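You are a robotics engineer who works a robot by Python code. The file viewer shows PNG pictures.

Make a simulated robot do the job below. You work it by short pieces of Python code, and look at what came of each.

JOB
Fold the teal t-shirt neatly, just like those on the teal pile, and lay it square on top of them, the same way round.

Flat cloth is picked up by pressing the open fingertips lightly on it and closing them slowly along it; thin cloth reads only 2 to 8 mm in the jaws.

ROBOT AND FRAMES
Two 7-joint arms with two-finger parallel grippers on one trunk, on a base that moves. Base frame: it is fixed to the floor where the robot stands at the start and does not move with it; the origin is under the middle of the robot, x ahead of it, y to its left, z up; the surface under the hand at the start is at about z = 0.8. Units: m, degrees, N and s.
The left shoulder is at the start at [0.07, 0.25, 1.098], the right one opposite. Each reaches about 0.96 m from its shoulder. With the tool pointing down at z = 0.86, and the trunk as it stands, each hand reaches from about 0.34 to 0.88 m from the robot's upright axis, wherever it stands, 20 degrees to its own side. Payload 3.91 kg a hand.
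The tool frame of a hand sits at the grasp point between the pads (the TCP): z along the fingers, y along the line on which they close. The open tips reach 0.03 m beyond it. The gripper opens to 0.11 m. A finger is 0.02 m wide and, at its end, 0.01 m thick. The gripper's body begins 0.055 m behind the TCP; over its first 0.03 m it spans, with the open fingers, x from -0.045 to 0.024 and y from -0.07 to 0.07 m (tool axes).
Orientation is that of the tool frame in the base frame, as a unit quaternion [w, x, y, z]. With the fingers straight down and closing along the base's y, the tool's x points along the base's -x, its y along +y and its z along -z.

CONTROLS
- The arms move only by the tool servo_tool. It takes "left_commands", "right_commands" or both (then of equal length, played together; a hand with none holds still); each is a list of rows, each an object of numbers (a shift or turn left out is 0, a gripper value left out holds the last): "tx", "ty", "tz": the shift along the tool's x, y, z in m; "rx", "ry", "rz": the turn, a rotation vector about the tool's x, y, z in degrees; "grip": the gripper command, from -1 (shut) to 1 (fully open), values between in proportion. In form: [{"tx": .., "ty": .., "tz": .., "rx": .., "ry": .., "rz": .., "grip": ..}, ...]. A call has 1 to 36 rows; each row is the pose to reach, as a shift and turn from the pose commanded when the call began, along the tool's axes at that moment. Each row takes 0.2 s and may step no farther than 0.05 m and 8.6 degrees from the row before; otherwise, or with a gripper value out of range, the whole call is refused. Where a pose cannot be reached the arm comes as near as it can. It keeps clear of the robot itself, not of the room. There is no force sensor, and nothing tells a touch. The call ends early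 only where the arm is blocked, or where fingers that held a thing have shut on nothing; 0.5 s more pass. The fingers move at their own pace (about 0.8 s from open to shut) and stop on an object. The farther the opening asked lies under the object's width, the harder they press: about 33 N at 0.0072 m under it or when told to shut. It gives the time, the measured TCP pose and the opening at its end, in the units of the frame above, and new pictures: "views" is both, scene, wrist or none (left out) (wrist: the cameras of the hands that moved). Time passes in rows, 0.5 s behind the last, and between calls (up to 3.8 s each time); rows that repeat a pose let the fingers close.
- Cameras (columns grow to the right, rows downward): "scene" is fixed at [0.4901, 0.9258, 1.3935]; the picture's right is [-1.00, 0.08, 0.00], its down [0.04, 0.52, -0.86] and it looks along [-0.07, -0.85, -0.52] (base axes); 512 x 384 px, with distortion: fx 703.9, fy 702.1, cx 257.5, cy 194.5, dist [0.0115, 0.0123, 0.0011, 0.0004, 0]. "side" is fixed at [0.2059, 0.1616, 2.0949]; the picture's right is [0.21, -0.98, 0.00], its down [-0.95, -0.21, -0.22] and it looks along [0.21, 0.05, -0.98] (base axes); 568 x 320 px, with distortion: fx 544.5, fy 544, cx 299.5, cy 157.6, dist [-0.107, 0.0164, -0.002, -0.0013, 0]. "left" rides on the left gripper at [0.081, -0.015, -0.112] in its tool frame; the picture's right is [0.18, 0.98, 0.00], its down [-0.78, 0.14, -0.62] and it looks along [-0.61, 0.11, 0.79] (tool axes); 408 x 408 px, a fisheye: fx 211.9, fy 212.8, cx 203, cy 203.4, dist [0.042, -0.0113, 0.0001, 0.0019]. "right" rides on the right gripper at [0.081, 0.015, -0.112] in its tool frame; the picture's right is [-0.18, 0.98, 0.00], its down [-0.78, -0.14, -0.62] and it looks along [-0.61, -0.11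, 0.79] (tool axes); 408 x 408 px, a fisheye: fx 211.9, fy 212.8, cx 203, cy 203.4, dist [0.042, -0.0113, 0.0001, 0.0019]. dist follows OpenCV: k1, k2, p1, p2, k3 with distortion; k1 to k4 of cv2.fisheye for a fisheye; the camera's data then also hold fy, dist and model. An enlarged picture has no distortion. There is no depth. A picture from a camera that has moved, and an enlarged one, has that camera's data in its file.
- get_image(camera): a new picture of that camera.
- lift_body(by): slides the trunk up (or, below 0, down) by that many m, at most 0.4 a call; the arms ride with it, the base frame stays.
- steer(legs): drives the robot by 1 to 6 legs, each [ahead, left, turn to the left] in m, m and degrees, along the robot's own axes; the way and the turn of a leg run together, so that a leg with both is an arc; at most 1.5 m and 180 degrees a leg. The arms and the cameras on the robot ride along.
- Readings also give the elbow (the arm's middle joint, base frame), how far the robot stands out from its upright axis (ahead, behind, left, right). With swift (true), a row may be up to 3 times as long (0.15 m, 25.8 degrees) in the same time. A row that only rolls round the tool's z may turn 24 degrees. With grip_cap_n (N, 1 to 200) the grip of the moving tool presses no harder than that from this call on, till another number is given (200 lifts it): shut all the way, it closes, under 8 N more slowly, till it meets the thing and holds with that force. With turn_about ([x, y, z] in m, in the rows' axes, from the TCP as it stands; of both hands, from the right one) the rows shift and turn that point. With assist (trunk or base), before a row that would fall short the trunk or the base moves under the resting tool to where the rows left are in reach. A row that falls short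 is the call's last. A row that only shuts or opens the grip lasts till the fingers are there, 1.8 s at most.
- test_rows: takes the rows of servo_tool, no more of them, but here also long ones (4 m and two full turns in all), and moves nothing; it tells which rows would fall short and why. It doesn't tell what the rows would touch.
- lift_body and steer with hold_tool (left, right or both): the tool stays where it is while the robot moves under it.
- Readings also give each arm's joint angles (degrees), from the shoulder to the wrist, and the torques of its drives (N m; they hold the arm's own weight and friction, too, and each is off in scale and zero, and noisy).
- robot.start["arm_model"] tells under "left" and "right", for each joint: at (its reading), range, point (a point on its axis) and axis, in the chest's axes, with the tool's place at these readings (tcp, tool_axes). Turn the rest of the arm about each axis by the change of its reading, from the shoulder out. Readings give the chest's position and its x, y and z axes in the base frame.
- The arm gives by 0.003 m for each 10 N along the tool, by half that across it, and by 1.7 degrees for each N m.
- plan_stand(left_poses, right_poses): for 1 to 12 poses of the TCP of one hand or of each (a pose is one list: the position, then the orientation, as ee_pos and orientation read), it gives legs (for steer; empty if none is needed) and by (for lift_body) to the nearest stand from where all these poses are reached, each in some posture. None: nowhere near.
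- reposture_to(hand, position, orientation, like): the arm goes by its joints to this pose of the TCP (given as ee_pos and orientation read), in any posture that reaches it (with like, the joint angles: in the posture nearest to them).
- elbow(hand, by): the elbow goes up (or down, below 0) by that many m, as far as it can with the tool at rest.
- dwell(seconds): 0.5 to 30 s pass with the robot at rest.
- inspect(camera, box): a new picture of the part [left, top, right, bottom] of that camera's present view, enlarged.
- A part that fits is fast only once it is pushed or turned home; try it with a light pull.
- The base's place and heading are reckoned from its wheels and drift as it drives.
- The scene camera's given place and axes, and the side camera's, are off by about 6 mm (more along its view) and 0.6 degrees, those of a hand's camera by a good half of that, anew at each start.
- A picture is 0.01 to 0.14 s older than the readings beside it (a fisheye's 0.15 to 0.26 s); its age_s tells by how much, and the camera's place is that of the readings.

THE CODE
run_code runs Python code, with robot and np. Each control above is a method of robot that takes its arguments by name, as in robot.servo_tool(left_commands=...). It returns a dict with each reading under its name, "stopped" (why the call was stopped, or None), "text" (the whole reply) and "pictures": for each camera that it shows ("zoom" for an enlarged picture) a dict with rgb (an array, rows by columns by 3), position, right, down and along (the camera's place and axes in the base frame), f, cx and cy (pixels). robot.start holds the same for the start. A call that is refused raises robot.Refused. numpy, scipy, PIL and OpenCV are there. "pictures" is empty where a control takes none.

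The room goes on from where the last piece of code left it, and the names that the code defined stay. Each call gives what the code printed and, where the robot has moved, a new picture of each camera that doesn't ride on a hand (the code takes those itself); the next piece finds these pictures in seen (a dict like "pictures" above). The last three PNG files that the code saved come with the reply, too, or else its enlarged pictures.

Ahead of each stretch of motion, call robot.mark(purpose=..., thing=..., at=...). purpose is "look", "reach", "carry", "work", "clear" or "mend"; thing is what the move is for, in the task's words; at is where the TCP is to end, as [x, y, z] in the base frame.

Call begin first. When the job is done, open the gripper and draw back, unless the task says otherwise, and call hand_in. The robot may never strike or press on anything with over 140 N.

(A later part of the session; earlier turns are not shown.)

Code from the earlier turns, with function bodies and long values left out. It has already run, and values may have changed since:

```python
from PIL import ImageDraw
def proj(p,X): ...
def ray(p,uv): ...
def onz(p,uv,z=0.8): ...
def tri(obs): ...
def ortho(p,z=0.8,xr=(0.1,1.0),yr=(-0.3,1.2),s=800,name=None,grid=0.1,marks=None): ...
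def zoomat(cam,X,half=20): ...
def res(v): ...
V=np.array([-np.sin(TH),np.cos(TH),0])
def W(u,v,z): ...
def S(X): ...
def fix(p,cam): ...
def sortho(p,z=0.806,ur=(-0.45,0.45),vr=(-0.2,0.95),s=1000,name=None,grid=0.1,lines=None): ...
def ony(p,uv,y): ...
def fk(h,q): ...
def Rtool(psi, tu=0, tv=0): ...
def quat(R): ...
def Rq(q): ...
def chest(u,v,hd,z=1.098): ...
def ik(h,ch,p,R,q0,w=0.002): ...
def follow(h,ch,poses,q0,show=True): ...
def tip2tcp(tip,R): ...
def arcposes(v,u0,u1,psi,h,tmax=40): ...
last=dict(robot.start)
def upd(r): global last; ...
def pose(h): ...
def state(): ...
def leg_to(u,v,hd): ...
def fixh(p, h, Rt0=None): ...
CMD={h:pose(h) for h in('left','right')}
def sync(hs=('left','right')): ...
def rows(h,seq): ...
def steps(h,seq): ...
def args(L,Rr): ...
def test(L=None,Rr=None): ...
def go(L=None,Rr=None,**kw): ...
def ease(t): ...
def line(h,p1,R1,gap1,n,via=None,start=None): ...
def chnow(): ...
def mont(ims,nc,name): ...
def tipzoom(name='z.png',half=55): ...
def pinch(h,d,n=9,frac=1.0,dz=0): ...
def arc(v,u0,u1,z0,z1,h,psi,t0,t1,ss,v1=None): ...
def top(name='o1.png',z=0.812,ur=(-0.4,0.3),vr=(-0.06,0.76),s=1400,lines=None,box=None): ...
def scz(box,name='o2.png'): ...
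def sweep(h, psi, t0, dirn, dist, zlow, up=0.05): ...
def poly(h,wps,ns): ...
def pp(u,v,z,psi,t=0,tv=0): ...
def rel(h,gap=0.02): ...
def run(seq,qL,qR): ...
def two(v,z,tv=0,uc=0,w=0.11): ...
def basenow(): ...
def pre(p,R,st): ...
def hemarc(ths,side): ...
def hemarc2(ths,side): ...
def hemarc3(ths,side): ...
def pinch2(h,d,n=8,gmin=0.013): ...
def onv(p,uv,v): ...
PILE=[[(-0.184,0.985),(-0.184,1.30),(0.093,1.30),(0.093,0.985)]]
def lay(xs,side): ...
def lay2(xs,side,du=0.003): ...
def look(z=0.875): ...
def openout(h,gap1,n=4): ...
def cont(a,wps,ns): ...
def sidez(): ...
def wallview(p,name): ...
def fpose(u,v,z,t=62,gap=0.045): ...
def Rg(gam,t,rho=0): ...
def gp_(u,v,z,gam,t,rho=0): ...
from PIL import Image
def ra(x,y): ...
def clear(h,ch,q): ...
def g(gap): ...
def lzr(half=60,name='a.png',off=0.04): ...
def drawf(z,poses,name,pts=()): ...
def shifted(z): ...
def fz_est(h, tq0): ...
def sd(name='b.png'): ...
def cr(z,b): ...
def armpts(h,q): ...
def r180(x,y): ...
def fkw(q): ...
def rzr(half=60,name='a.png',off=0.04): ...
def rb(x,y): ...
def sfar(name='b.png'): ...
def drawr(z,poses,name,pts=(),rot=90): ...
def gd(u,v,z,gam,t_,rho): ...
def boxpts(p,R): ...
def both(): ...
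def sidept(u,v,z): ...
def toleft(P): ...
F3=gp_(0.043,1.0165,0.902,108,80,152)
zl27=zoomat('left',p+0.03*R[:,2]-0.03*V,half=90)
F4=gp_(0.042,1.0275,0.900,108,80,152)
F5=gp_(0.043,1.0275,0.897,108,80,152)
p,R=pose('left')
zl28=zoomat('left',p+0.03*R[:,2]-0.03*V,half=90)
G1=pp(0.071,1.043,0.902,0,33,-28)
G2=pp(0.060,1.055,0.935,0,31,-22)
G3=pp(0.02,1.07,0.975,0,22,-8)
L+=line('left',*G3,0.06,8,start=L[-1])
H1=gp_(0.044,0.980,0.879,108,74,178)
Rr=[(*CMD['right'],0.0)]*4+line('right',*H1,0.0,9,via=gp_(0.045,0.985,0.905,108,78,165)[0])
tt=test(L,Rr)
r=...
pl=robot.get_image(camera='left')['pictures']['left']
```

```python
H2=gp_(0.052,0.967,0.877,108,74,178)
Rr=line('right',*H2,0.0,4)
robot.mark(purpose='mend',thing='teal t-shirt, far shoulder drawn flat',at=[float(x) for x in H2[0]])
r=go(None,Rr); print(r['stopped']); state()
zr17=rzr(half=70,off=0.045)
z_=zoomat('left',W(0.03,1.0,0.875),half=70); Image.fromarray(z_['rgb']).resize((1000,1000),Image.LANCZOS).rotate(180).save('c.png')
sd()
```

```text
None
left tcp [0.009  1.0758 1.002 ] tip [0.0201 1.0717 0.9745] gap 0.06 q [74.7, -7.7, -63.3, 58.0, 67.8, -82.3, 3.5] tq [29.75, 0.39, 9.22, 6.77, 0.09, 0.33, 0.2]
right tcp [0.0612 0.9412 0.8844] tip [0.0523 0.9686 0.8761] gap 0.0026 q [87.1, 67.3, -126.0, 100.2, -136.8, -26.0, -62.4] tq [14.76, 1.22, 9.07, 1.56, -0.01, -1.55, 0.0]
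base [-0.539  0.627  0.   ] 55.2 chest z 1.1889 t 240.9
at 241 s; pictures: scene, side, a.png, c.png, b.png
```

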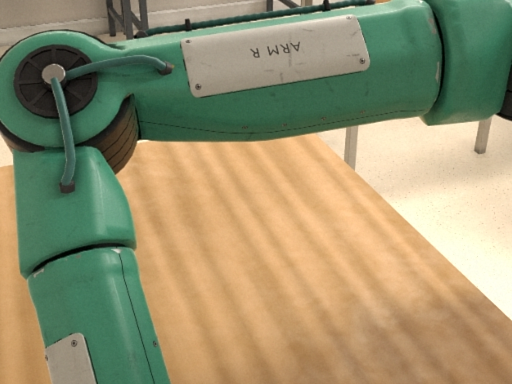

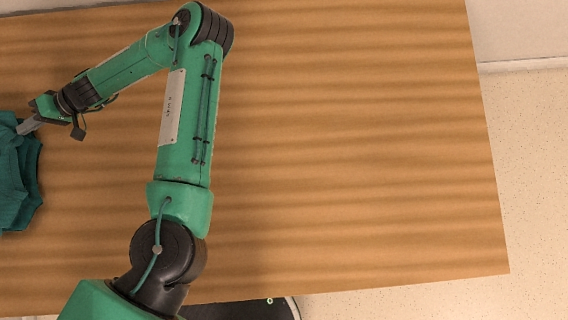

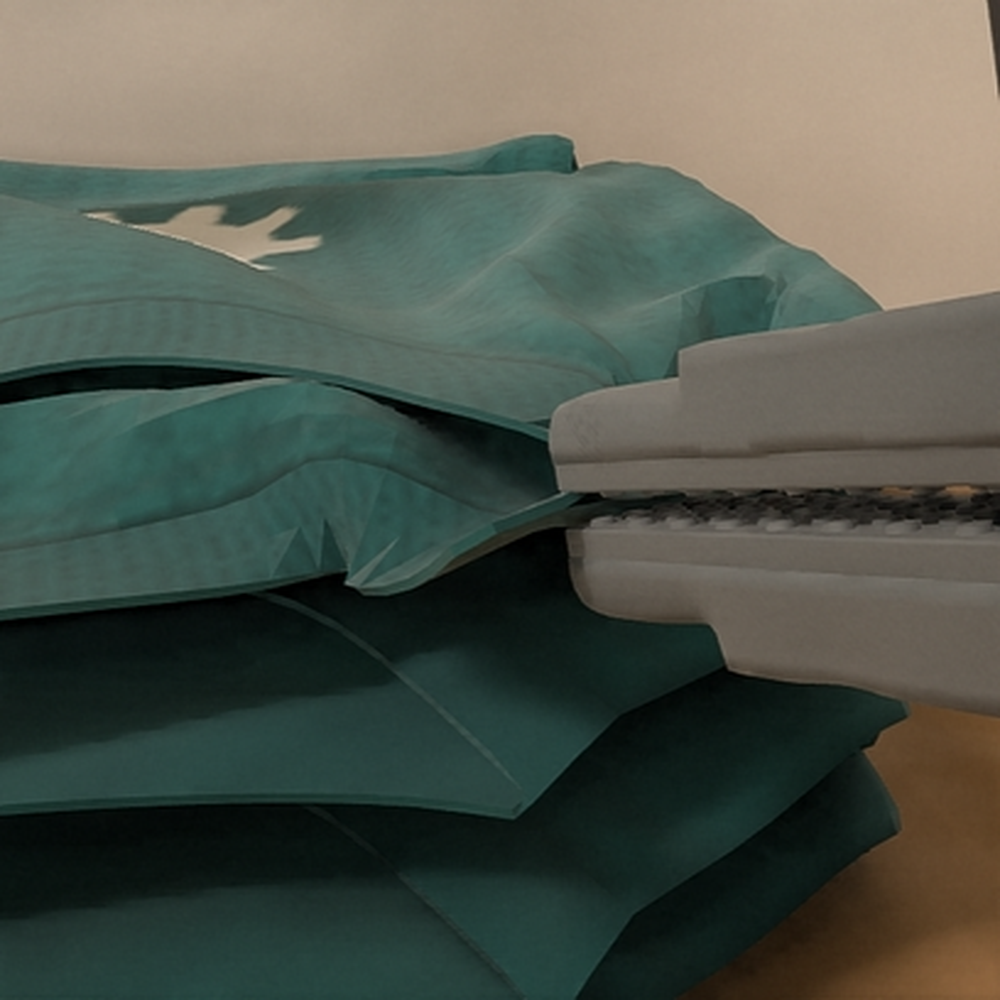

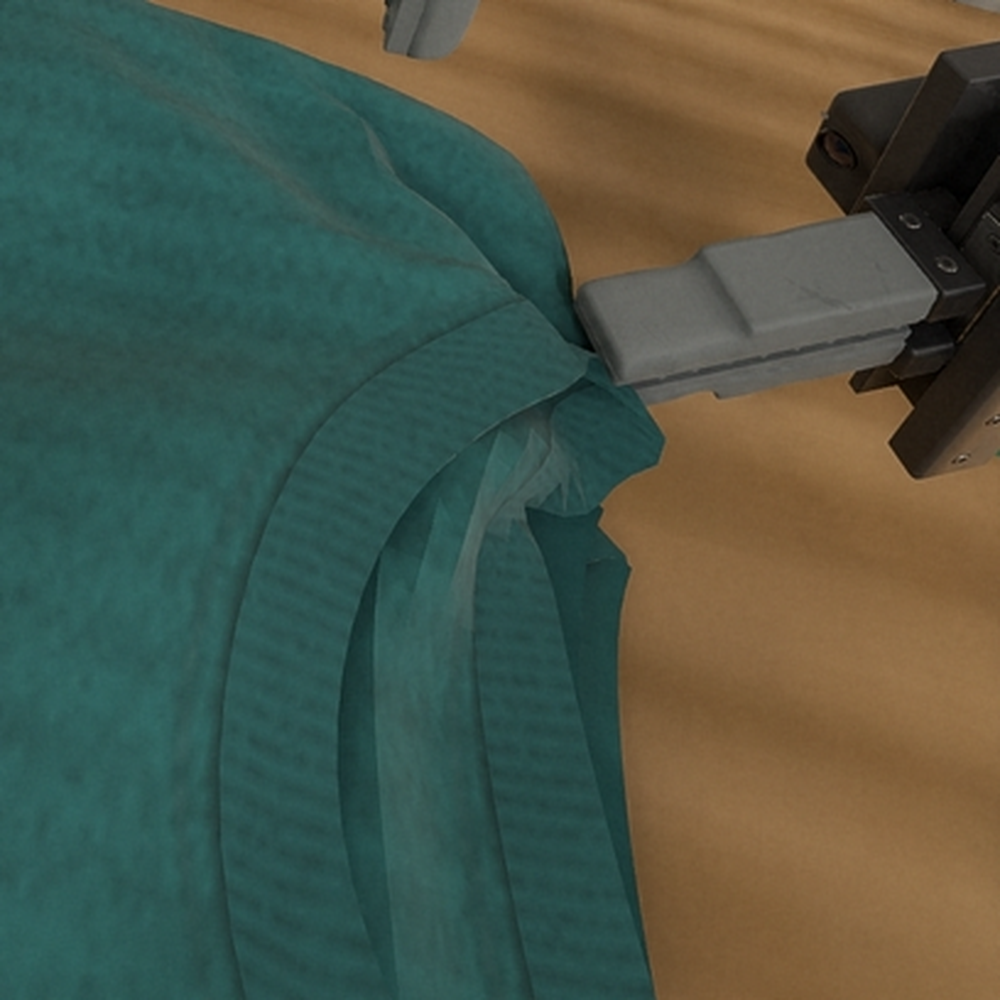

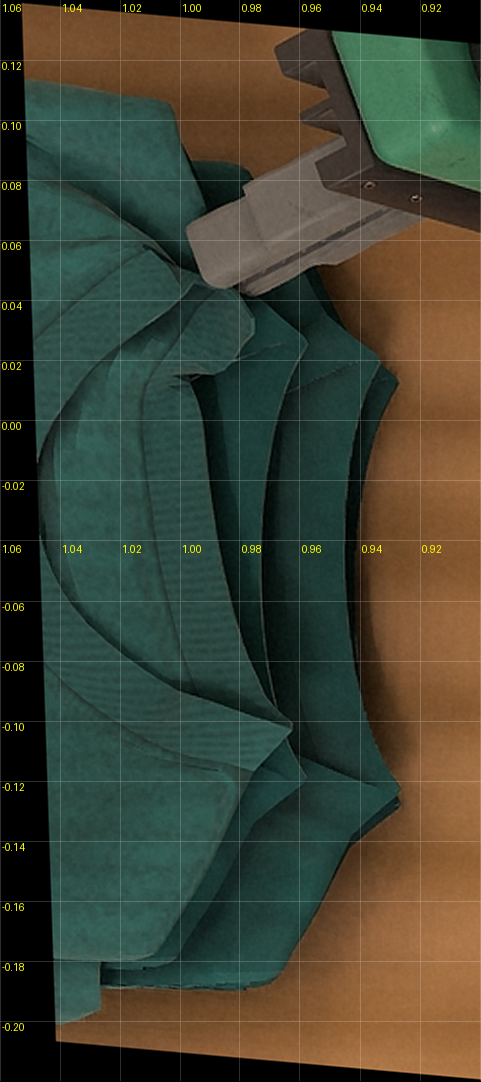

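```python
J1=gp_(0.052,0.967,0.877,108,74,178); J2=gp_(0.056,0.940,0.876,108,74,178); J3=gp_(0.075,0.895,0.905,108,70,178)
Rr=poly('right',[(*J1,0.014),(*J2,0.014)],[2,3]); Rr+=line('right',*J3,0.05,4,start=Rr[-1])
tt=test(None,Rr)
if 'short' not in tt['text']:
    robot.mark(purpose='clear',thing='teal t-shirt',at=[float(x) for x in J3[0]])
    r=go(None,Rr); print(r['stopped']); state()
zr18=zoomat('right',W(0.0,1.02,0.87),half=95); Image.fromarray(zr18['rgb']).resize((1000,1000),Image.LANCZOS).rotate(90).save('a.png')
z_=zoomat('left',W(0.03,1.0,0.875),half=70); Image.fromarray(z_['rgb']).resize((1000,1000),Image.LANCZOS).rotate(180).save('c.png')
sd()
```

```text
steps None (np.float64(0.017), np.float64(1.2))
every row is in reach
None
left tcp [0.009  1.0758 1.002 ] tip [0.0201 1.0717 0.9745] gap 0.06 q [74.8, -7.7, -63.5, 58.0, 68.0, -82.2, 3.4] tq [29.92, 0.28, 9.43, 6.48, -0.02, 0.47, 0.17]
right tcp [0.084  0.8702 0.9152] tip [0.0752 0.897  0.9049] gap 0.0502 q [106.2, 77.3, -142.2, 105.3, -156.3, -26.5, -44.2] tq [11.42, -5.73, 8.62, 1.06, 0.25, -1.34, 0.02]
base [-0.539  0.627  0.   ] 55.2 chest z 1.189 t 243.7
at 244 s; pictures: scene, side, a.png, c.png, b.png
```

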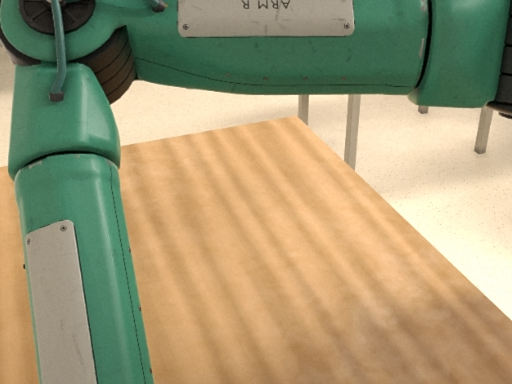

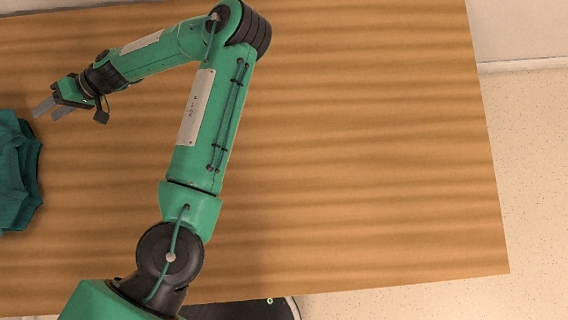

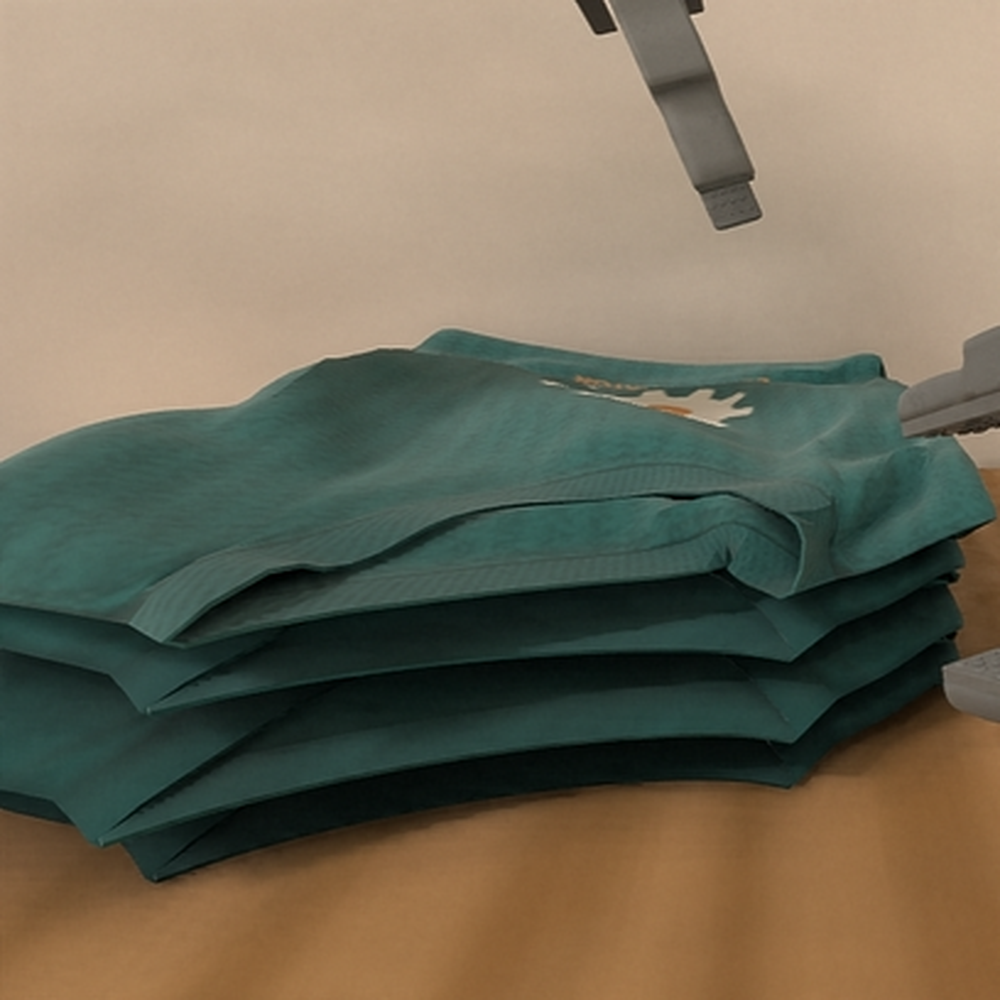

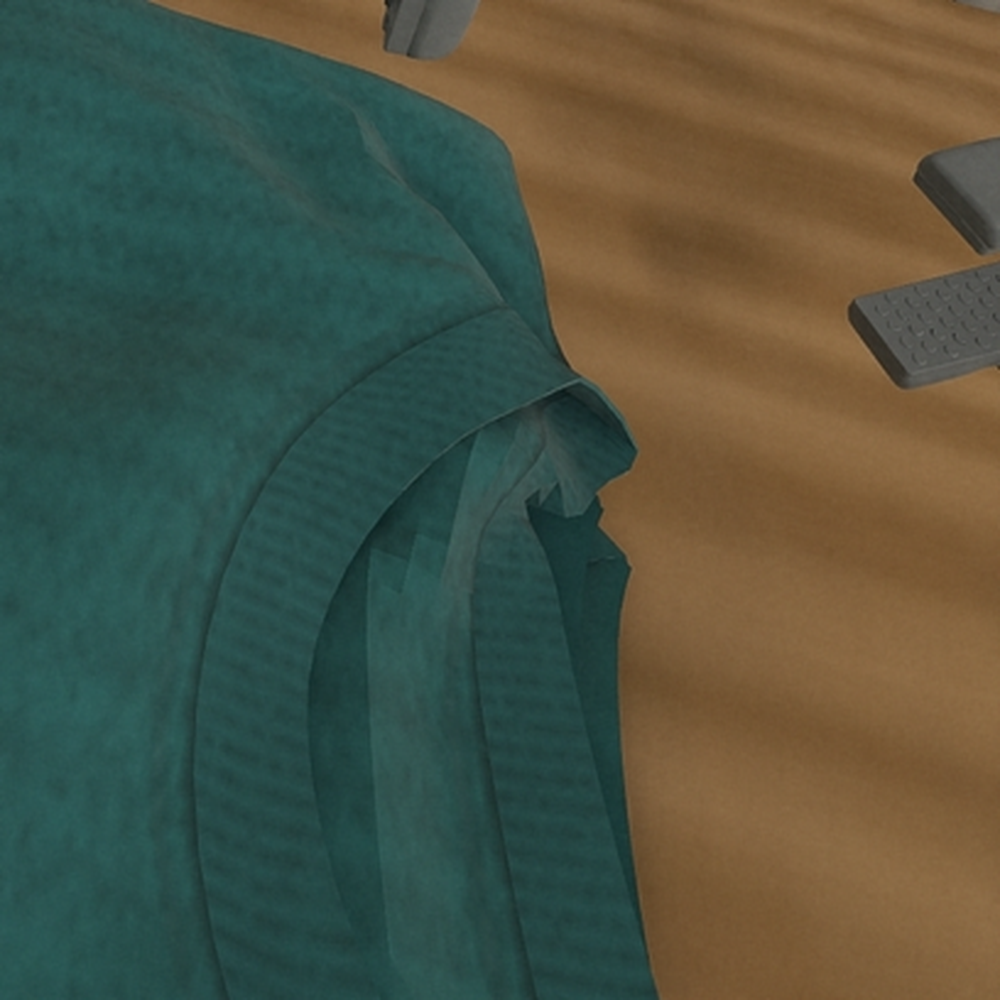

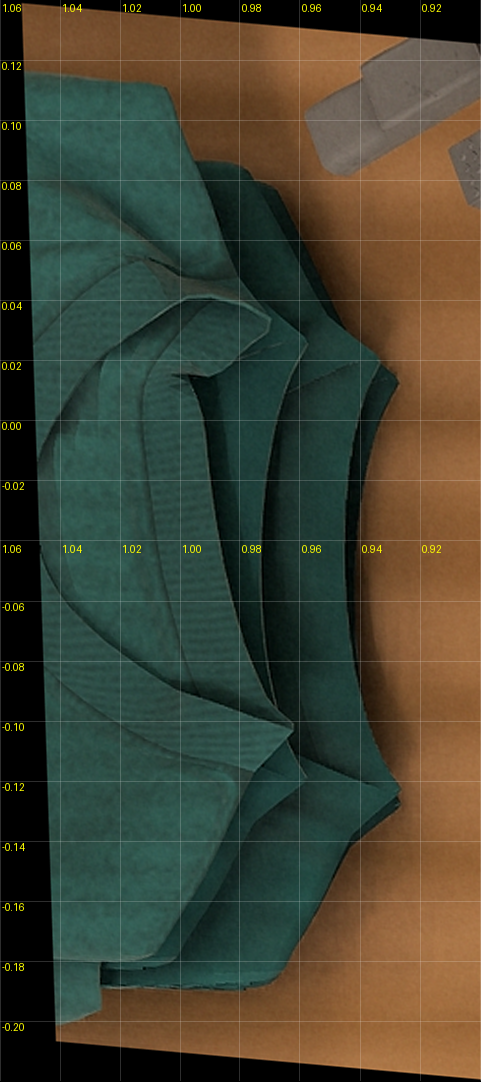

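```python
pl=robot.get_image(camera='left')['pictures']['left']; pr=robot.get_image(camera='right')['pictures']['right']
A=sortho(fixh(pl,'left'),z=0.885,ur=(-0.24,0.16),vr=(0.92,1.36),s=2000,grid=0.05,lines=PILE); A.save('a.png')
zR=zoomat('right',W(-0.05,1.15,0.885),half=70); I=Image.fromarray(zR['rgb']).resize((1000,1000),Image.LANCZOS).rotate(90); d=ImageDraw.Draw(I)
for (u_,v_),col in zip([(-0.15,1.17),(-0.15,1.10),(-0.165,1.29),(0.10,1.29),(0.08,1.17)],['red','yellow','lime','cyan','magenta']):
    for z_ in (0.88,0.89,0.90,0.91,0.92):
        q=proj(zR,W(u_,v_,z_))/0.408; x_,y_=q[1],1000-q[0]; d.ellipse([x_-2,y_-2,x_+2,y_+2],fill=col); d.text((x_+4,y_-5),f'{z_:.2f}',fill=col)
I.save('b.png')
```

```text
at 244 s; pictures: a.png, b.png
```

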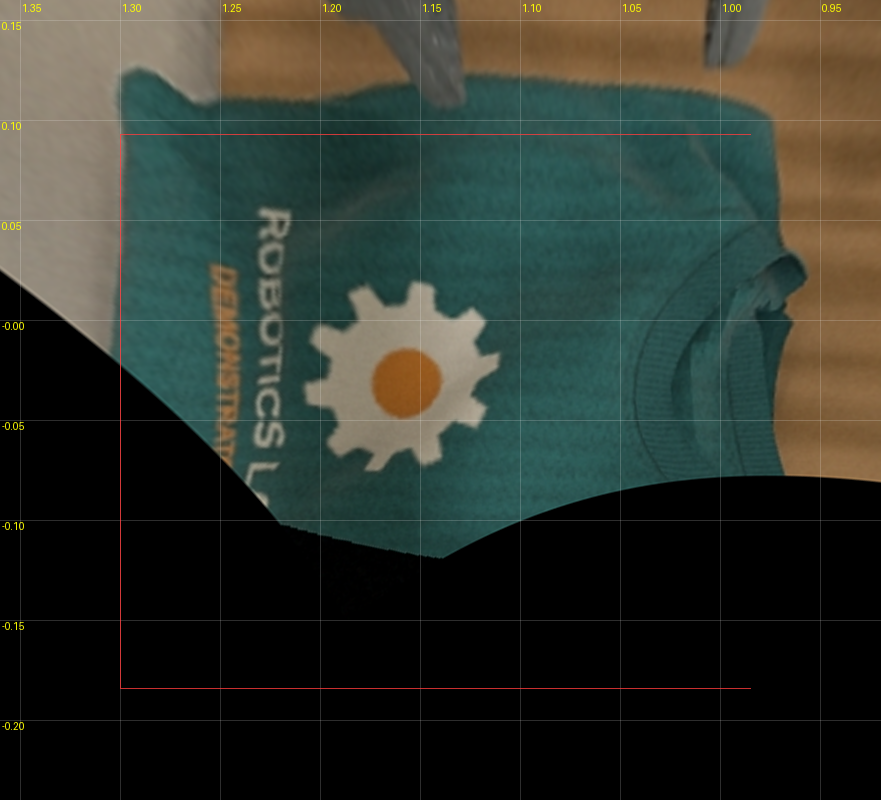

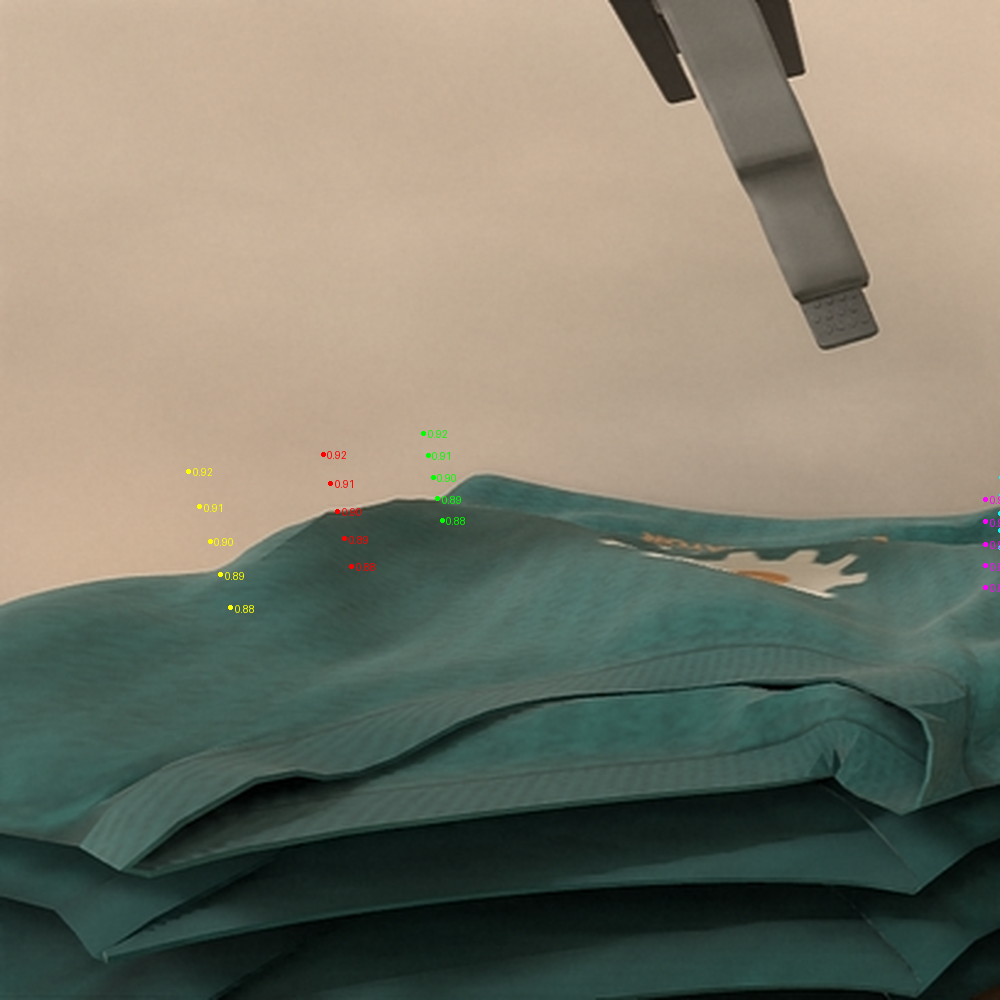

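```python
zR=zoomat('right',W(0.10,1.08,0.87),half=30); I=Image.fromarray(zR['rgb']).resize((1000,1000),Image.LANCZOS).rotate(90); d=ImageDraw.Draw(I)
FLp=fixh(pl,'left'); cl=S(FLp['position']); print(cl.round(3))
for (u_,v_),col in zip([(0.102,0.975),(0.115,1.01),(0.119,1.07),(0.122,1.125),(0.111,1.2),(0.125,1.29)],['white','red','yellow','lime','cyan','magenta']):
    for z_ in (0.87,0.88,0.89,0.90):
        a=np.array([u_,v_,0.885]); b=cl+(a-cl)*(cl[2]-z_)/(cl[2]-0.885)
        q=proj(fixh(zR,'right'),W(*b))/0.408; x_,y_=q[1],1000-q[0]; d.ellipse([x_-3,y_-3,x_+3,y_+3],fill=col); d.text((x_+4,y_-5),f'{z_:.2f} u{b[0]:.3f}',fill=col)
I.save('b.png')
```

```text
[-0.107  1.074  1.078]
at 244 s; pictures: b.png
```

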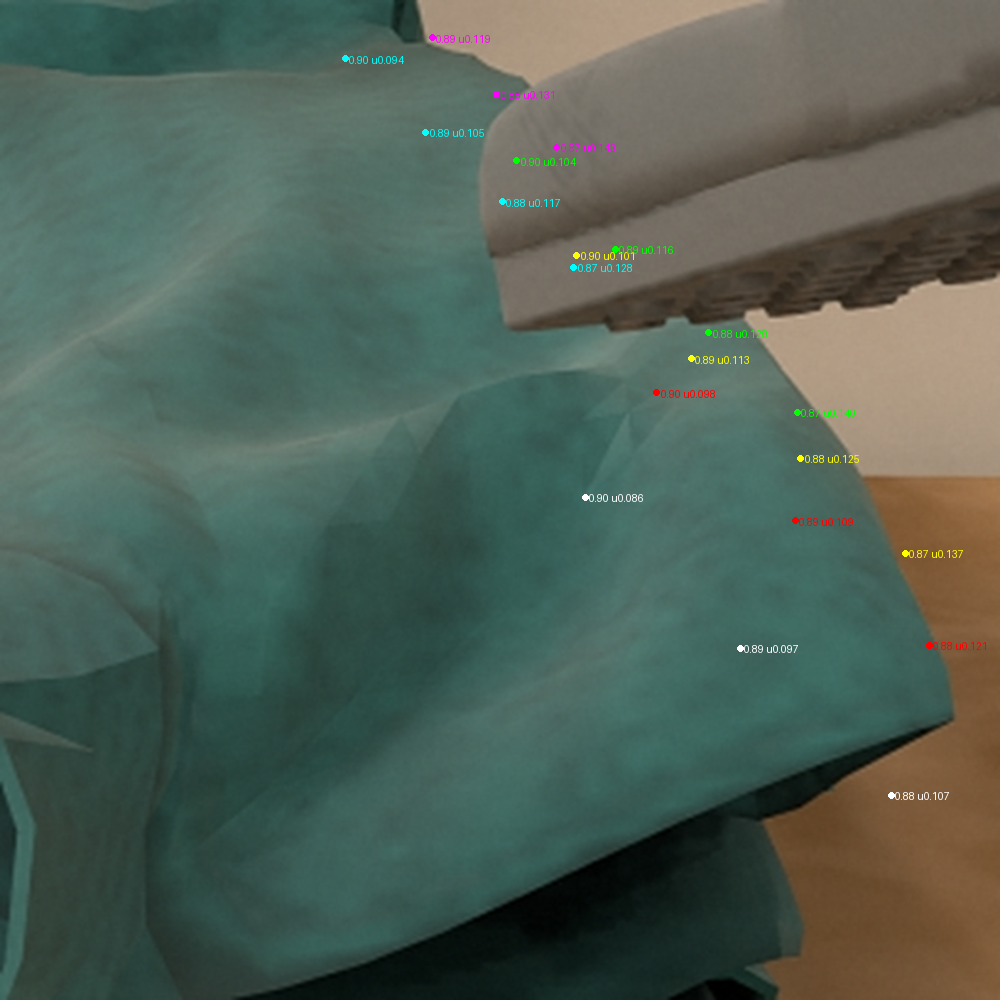

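```python
KL=pp(-0.23,1.10,1.07,0,0,0); KR=gp_(0.07,0.85,0.985,105,58,178)
L=line('left',*KL,0.11,11,via=pp(-0.07,1.09,1.06,0,12,-4)[0]); Rr=line('right',*KR,0.11,11)
tt=test(L,Rr)
o=follow('left',chnow(),[(p,R) for p,R,_ in L[2::4]],last['left_joint angles'])
if 'short' not in tt['text']:
    robot.mark(purpose='clear',thing='teal t-shirt on the teal pile',at=[float(x) for x in KL[0]])
    r=go(L,Rr); print(r['stopped']); state(); print(S(np.array(last['left_elbow'])).round(2))
pl=robot.get_image(camera='left')['pictures']['left']
zt=robot.inspect(camera='left',box=[60,0,350,200])['pictures']['zoom']
Image.fromarray(pl['rgb']).resize((1000,1000),Image.LANCZOS).rotate(180).save('a.png')
sortho(fixh(pl,'left'),z=0.875,ur=(-0.26,0.18),vr=(0.90,1.38),s=2000,grid=0.05,lines=PILE).save('b.png')
zR=zoomat('right',W(-0.04,1.08,0.86),half=110); Image.fromarray(zR['rgb']).resize((1000,1000),Image.LANCZOS).rotate(90).save('c.png')
```

```text
steps (np.float64(0.03), np.float64(2.7)) (np.float64(0.011), np.float64(1.4))
right hand would fall short: row 3, 4, 5, 6, 7, 8, 9, 10, 11 (row 3: joint 3, 5 at its end (1 is at the shoulder); short by 0.005 m and 1.0 degrees; another posture of the arm reaches the last pose; with assist the robot looks for a place from which the rows are in reach)
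l [-0.03  1.08  1.04] [ 77.  -3. -63.  65.  70. -91.   7.] 0.0 0.0 elb [-0.44  1.12  1.11]
l [-0.14  1.09  1.08] [  80.    6.  -63.   81.   76. -106.   14.] 0.0 0.0 elb [-0.5   1.16  1.13]
l [-0.23  1.1   1.1 ] [  83.   17.  -66.   94.   85. -112.   20.] 0.0 0.0 elb [-0.56  1.2   1.15]
at 244 s; pictures: scene, side, a.png, b.png, c.png
```

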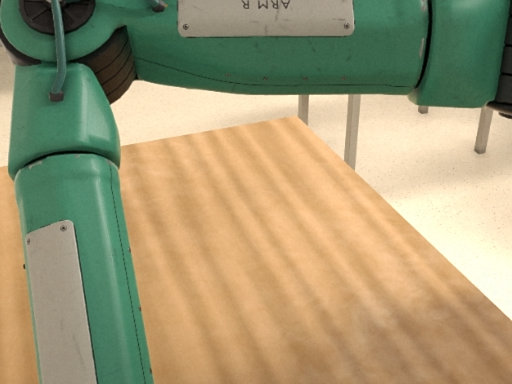

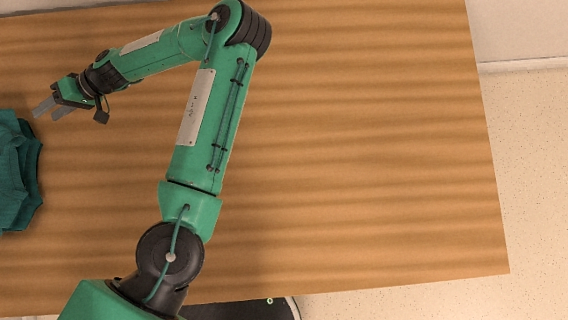

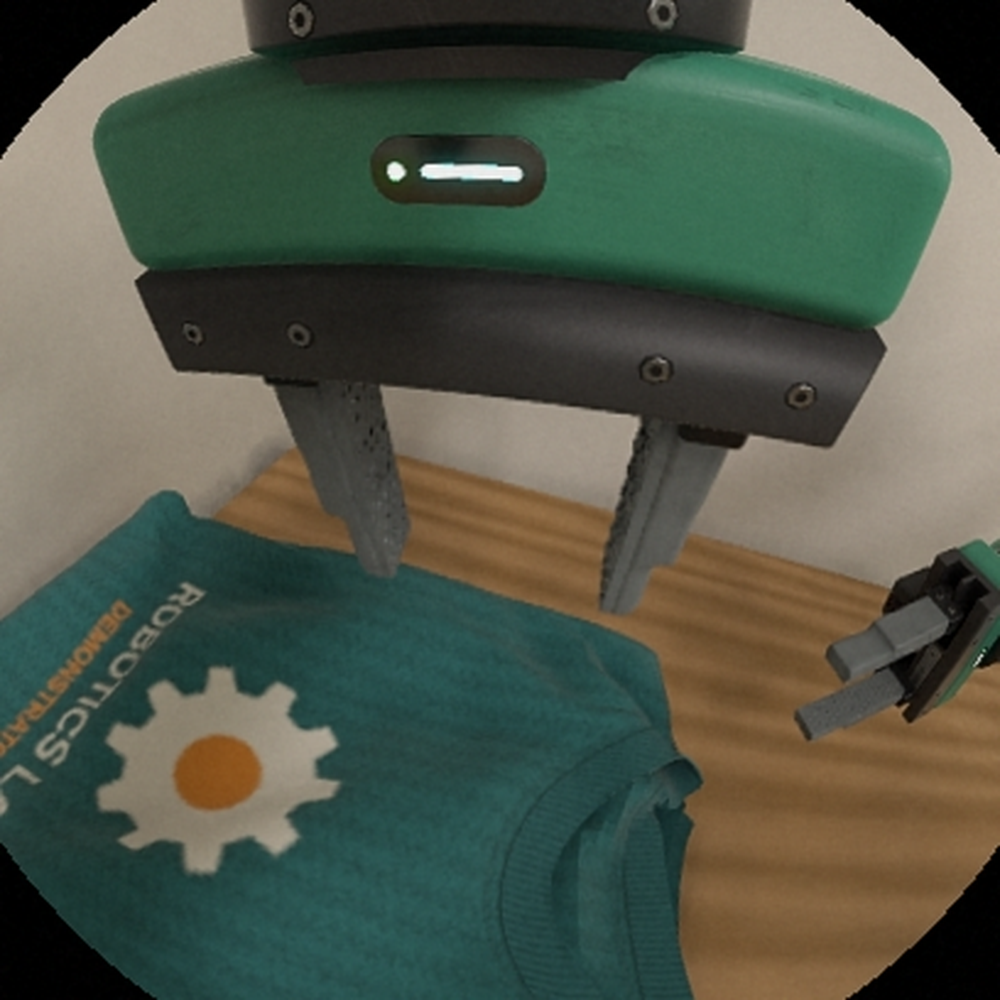

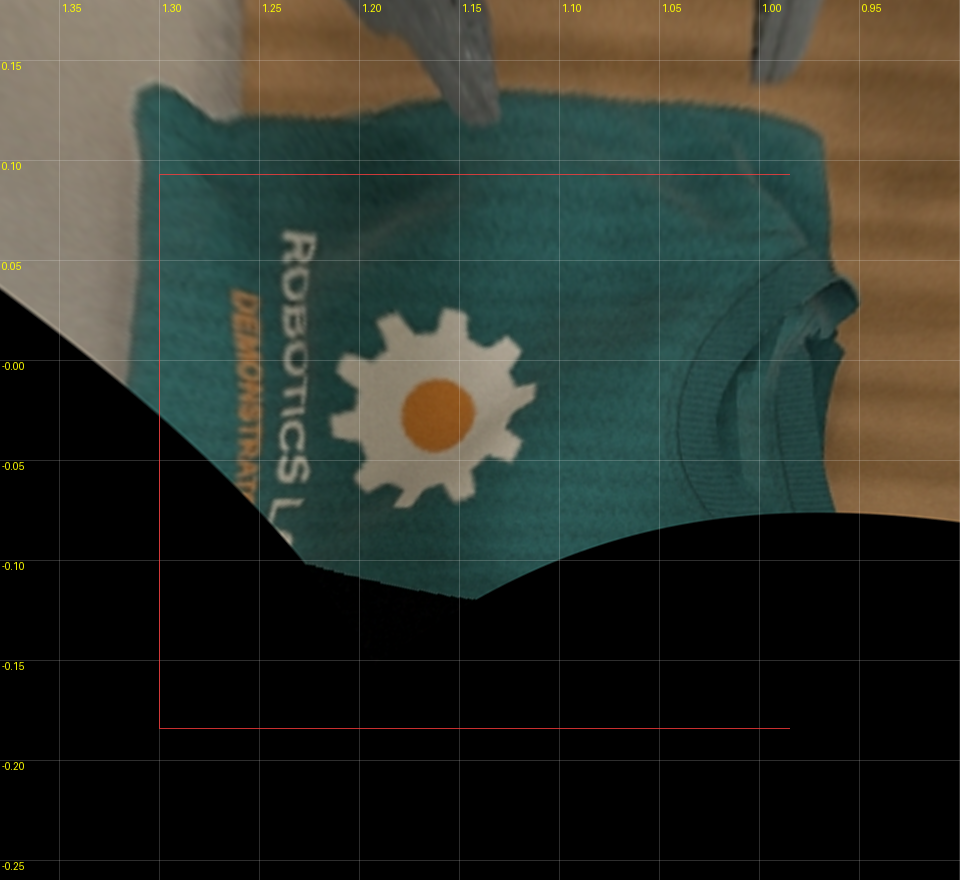

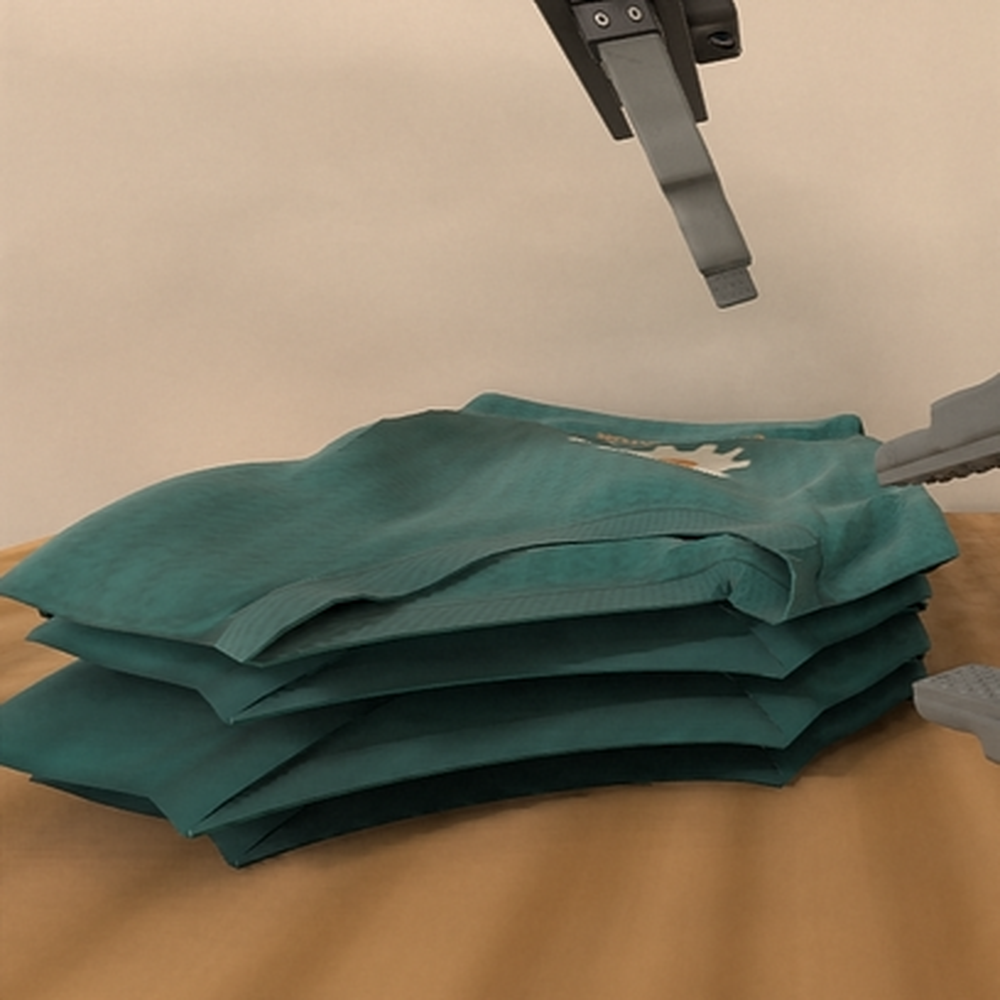

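```python
KL=pp(-0.20,1.07,1.07,0,10,0)
L=line('left',*KL,0.11,10,via=pp(-0.06,1.07,1.06,0,15,-4)[0])
ok=None
for c_ in [(0.06,0.87,0.985,100,78,178),(0.04,0.86,0.985,95,78,178),(0.03,0.86,0.99,92,82,178),(0.0,0.86,0.99,85,75,178),(0.0,0.85,0.99,80,70,178)]:
    KR=gp_(*c_); Rr=line('right',*KR,0.11,10)
    tt=test(L,Rr)
    if 'short' not in tt['text']: ok=c_; break
print(ok)
if ok:
    robot.mark(purpose='clear',thing='teal t-shirt on the teal pile',at=[float(x) for x in KL[0]])
    r=go(L,Rr); print(r['stopped']); state(); print(S(np.array(last['left_elbow'])).round(2))
pl=robot.get_image(camera='left')['pictures']['left']
Image.fromarray(pl['rgb']).resize((1000,1000),Image.LANCZOS).rotate(180).save('a.png')
sortho(fixh(pl,'left'),z=0.88,ur=(-0.26,0.18),vr=(0.90,1.38),s=2000,grid=0.05,lines=PILE).save('b.png')
zR=zoomat('right',W(-0.04,1.08,0.86),half=110); Image.fromarray(zR['rgb']).resize((1000,1000),Image.LANCZOS).rotate(90).save('c.png')
```

```text
steps (np.float64(0.03), np.float64(1.8)) (np.float64(0.01), np.float64(1.4))
every row is in reach
(0.06, 0.87, 0.985, 100, 78, 178)
None
left tcp [-0.2051  1.0718  1.0984] tip [-0.1998  1.0718  1.0689] gap 0.1099 q [85.1, 17.4, -69.3, 99.3, 83.9, -100.2, 24.3] tq [26.78, 3.22, 11.96, 2.73, -0.14, 0.12, 0.26]
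right tcp [0.0645 0.8433 0.9904] tip [0.0594 0.8721 0.9841] gap 0.1099 q [107.1, 91.4, -132.9, 118.0, -160.0, -17.8, -40.0] tq [6.71, -5.69, 9.0, 1.9, 0.09, -1.23, -0.05]
base [-0.539  0.627  0.   ] 55.2 chest z 1.1892 t 246.8
[-0.57  1.2   1.16]
at 247 s; pictures: scene, side, a.png, b.png, c.png
```

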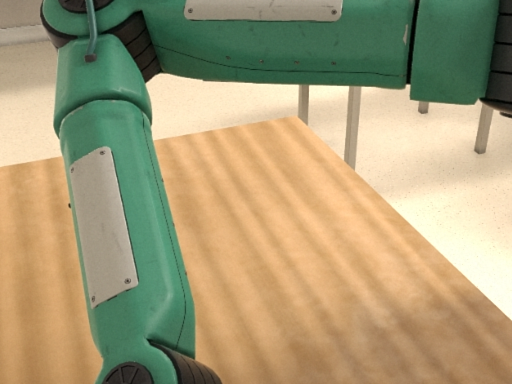

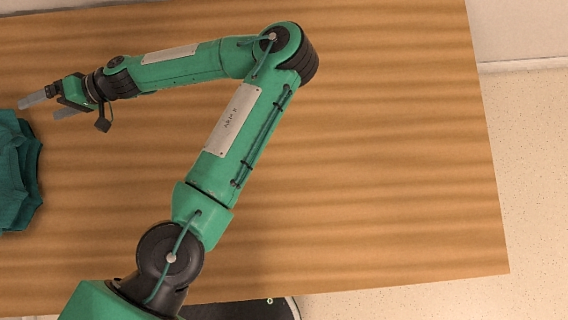

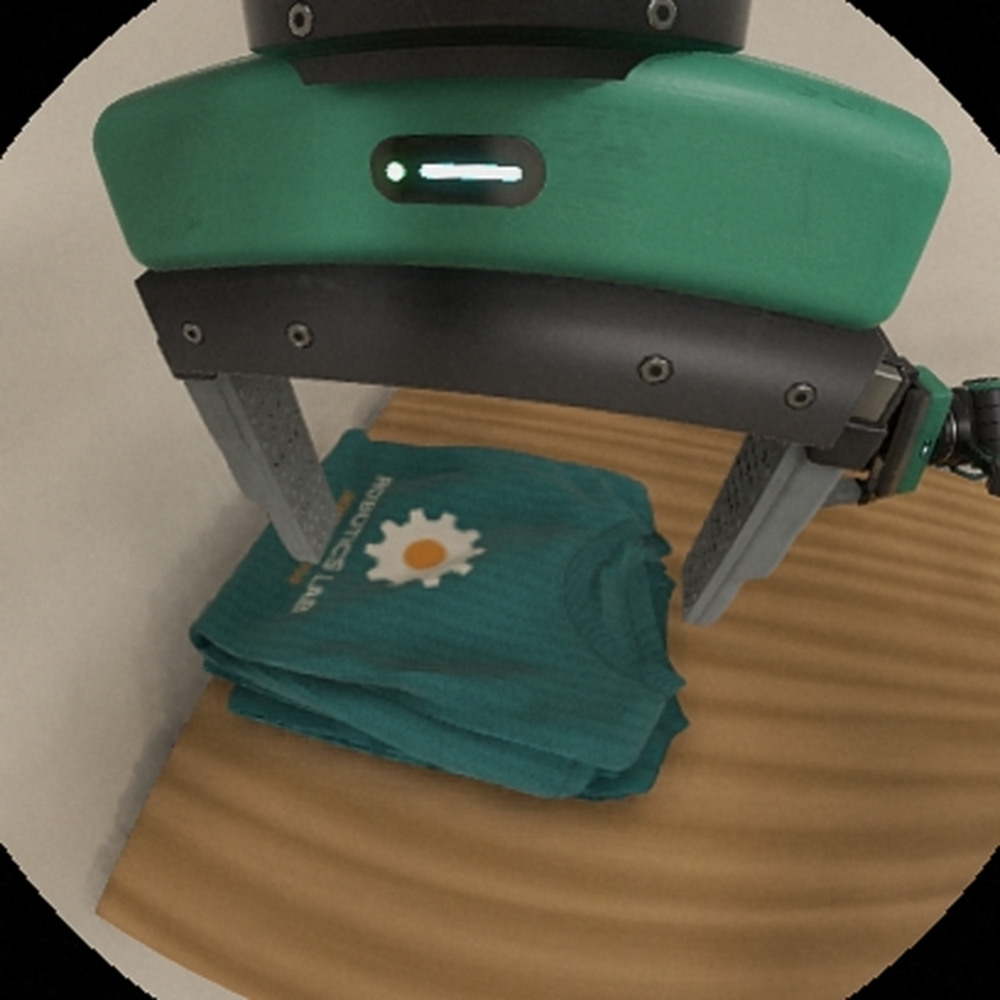

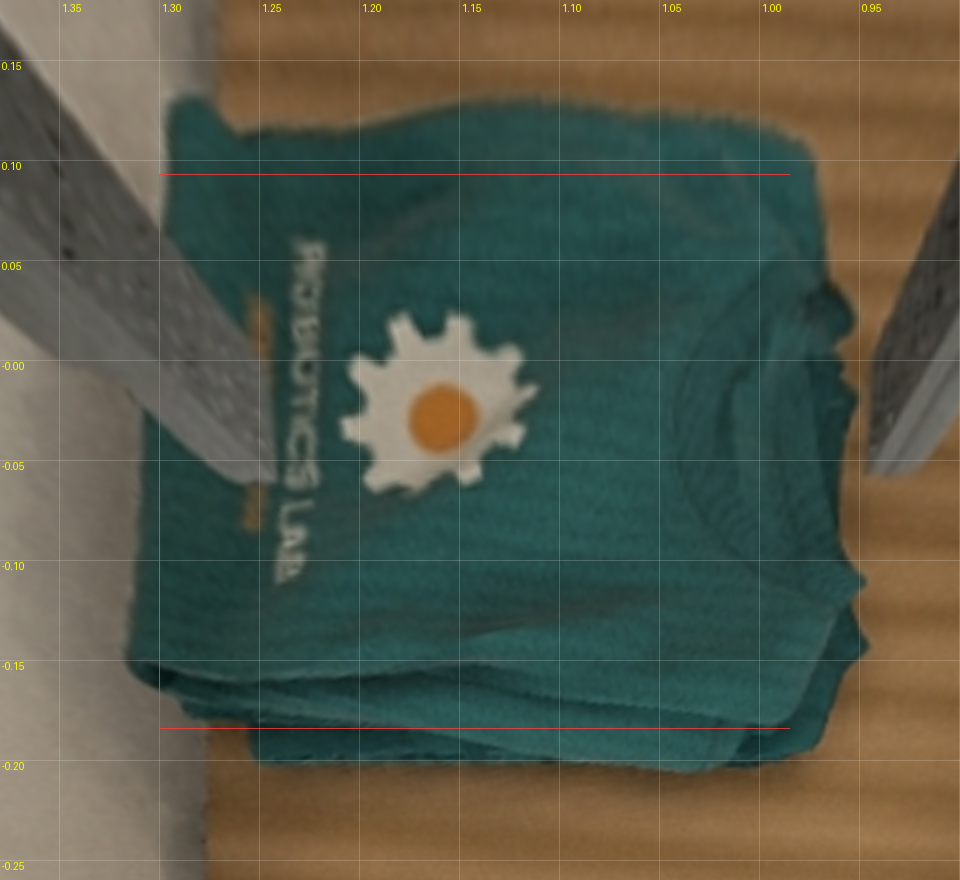

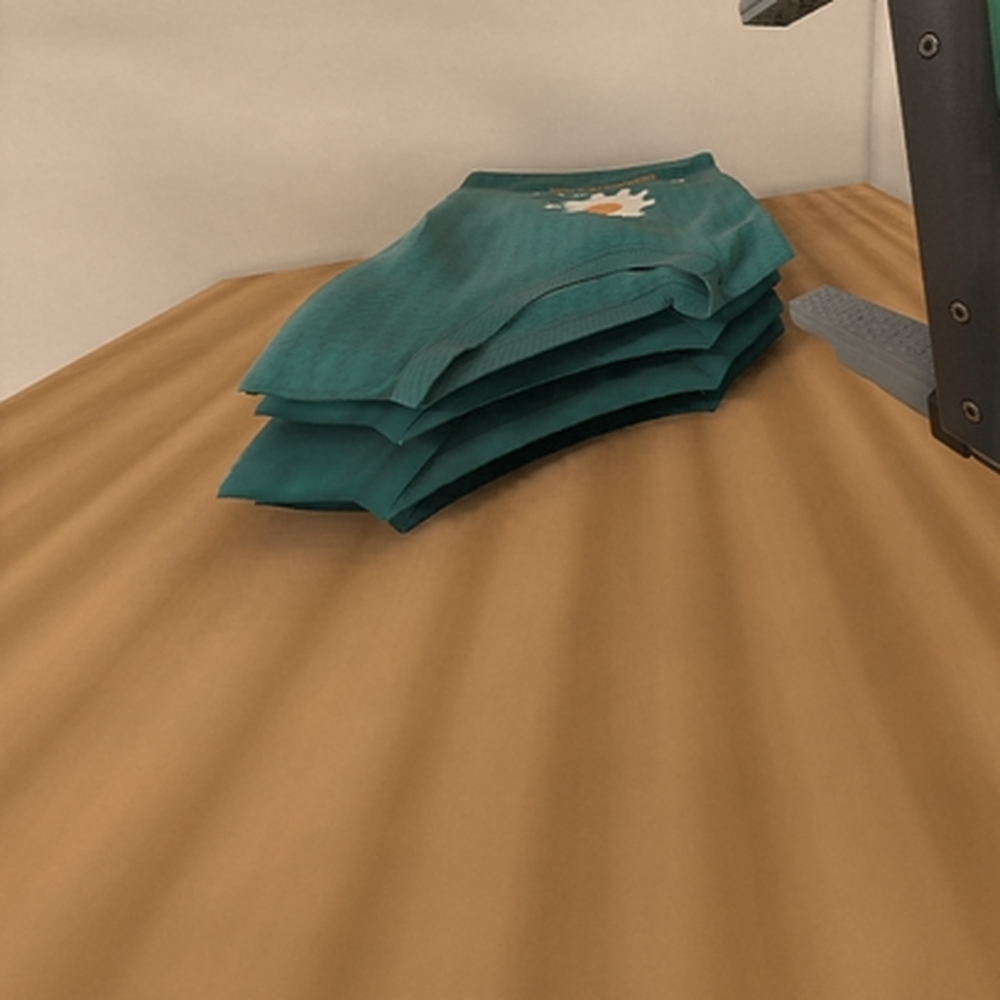

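```python
z1=zoomat('left',W(-0.06,1.13,0.86),half=105); Image.fromarray(z1['rgb']).resize((1000,1000),Image.LANCZOS).rotate(180).save('a.png')
z2=zoomat('right',W(-0.04,1.05,0.86),half=70); Image.fromarray(z2['rgb']).resize((1000,1000),Image.LANCZOS).rotate(90).save('b.png')
sortho(fixh(z2,'right'),z=0.885,ur=(-0.26,0.18),vr=(0.90,1.38),s=2000,grid=0.05,lines=PILE).save('c.png')
print(S(z2['position']).round(3))
```

```text
[0.004 0.722 1.026]
at 247 s; pictures: a.png, b.png, c.png
```

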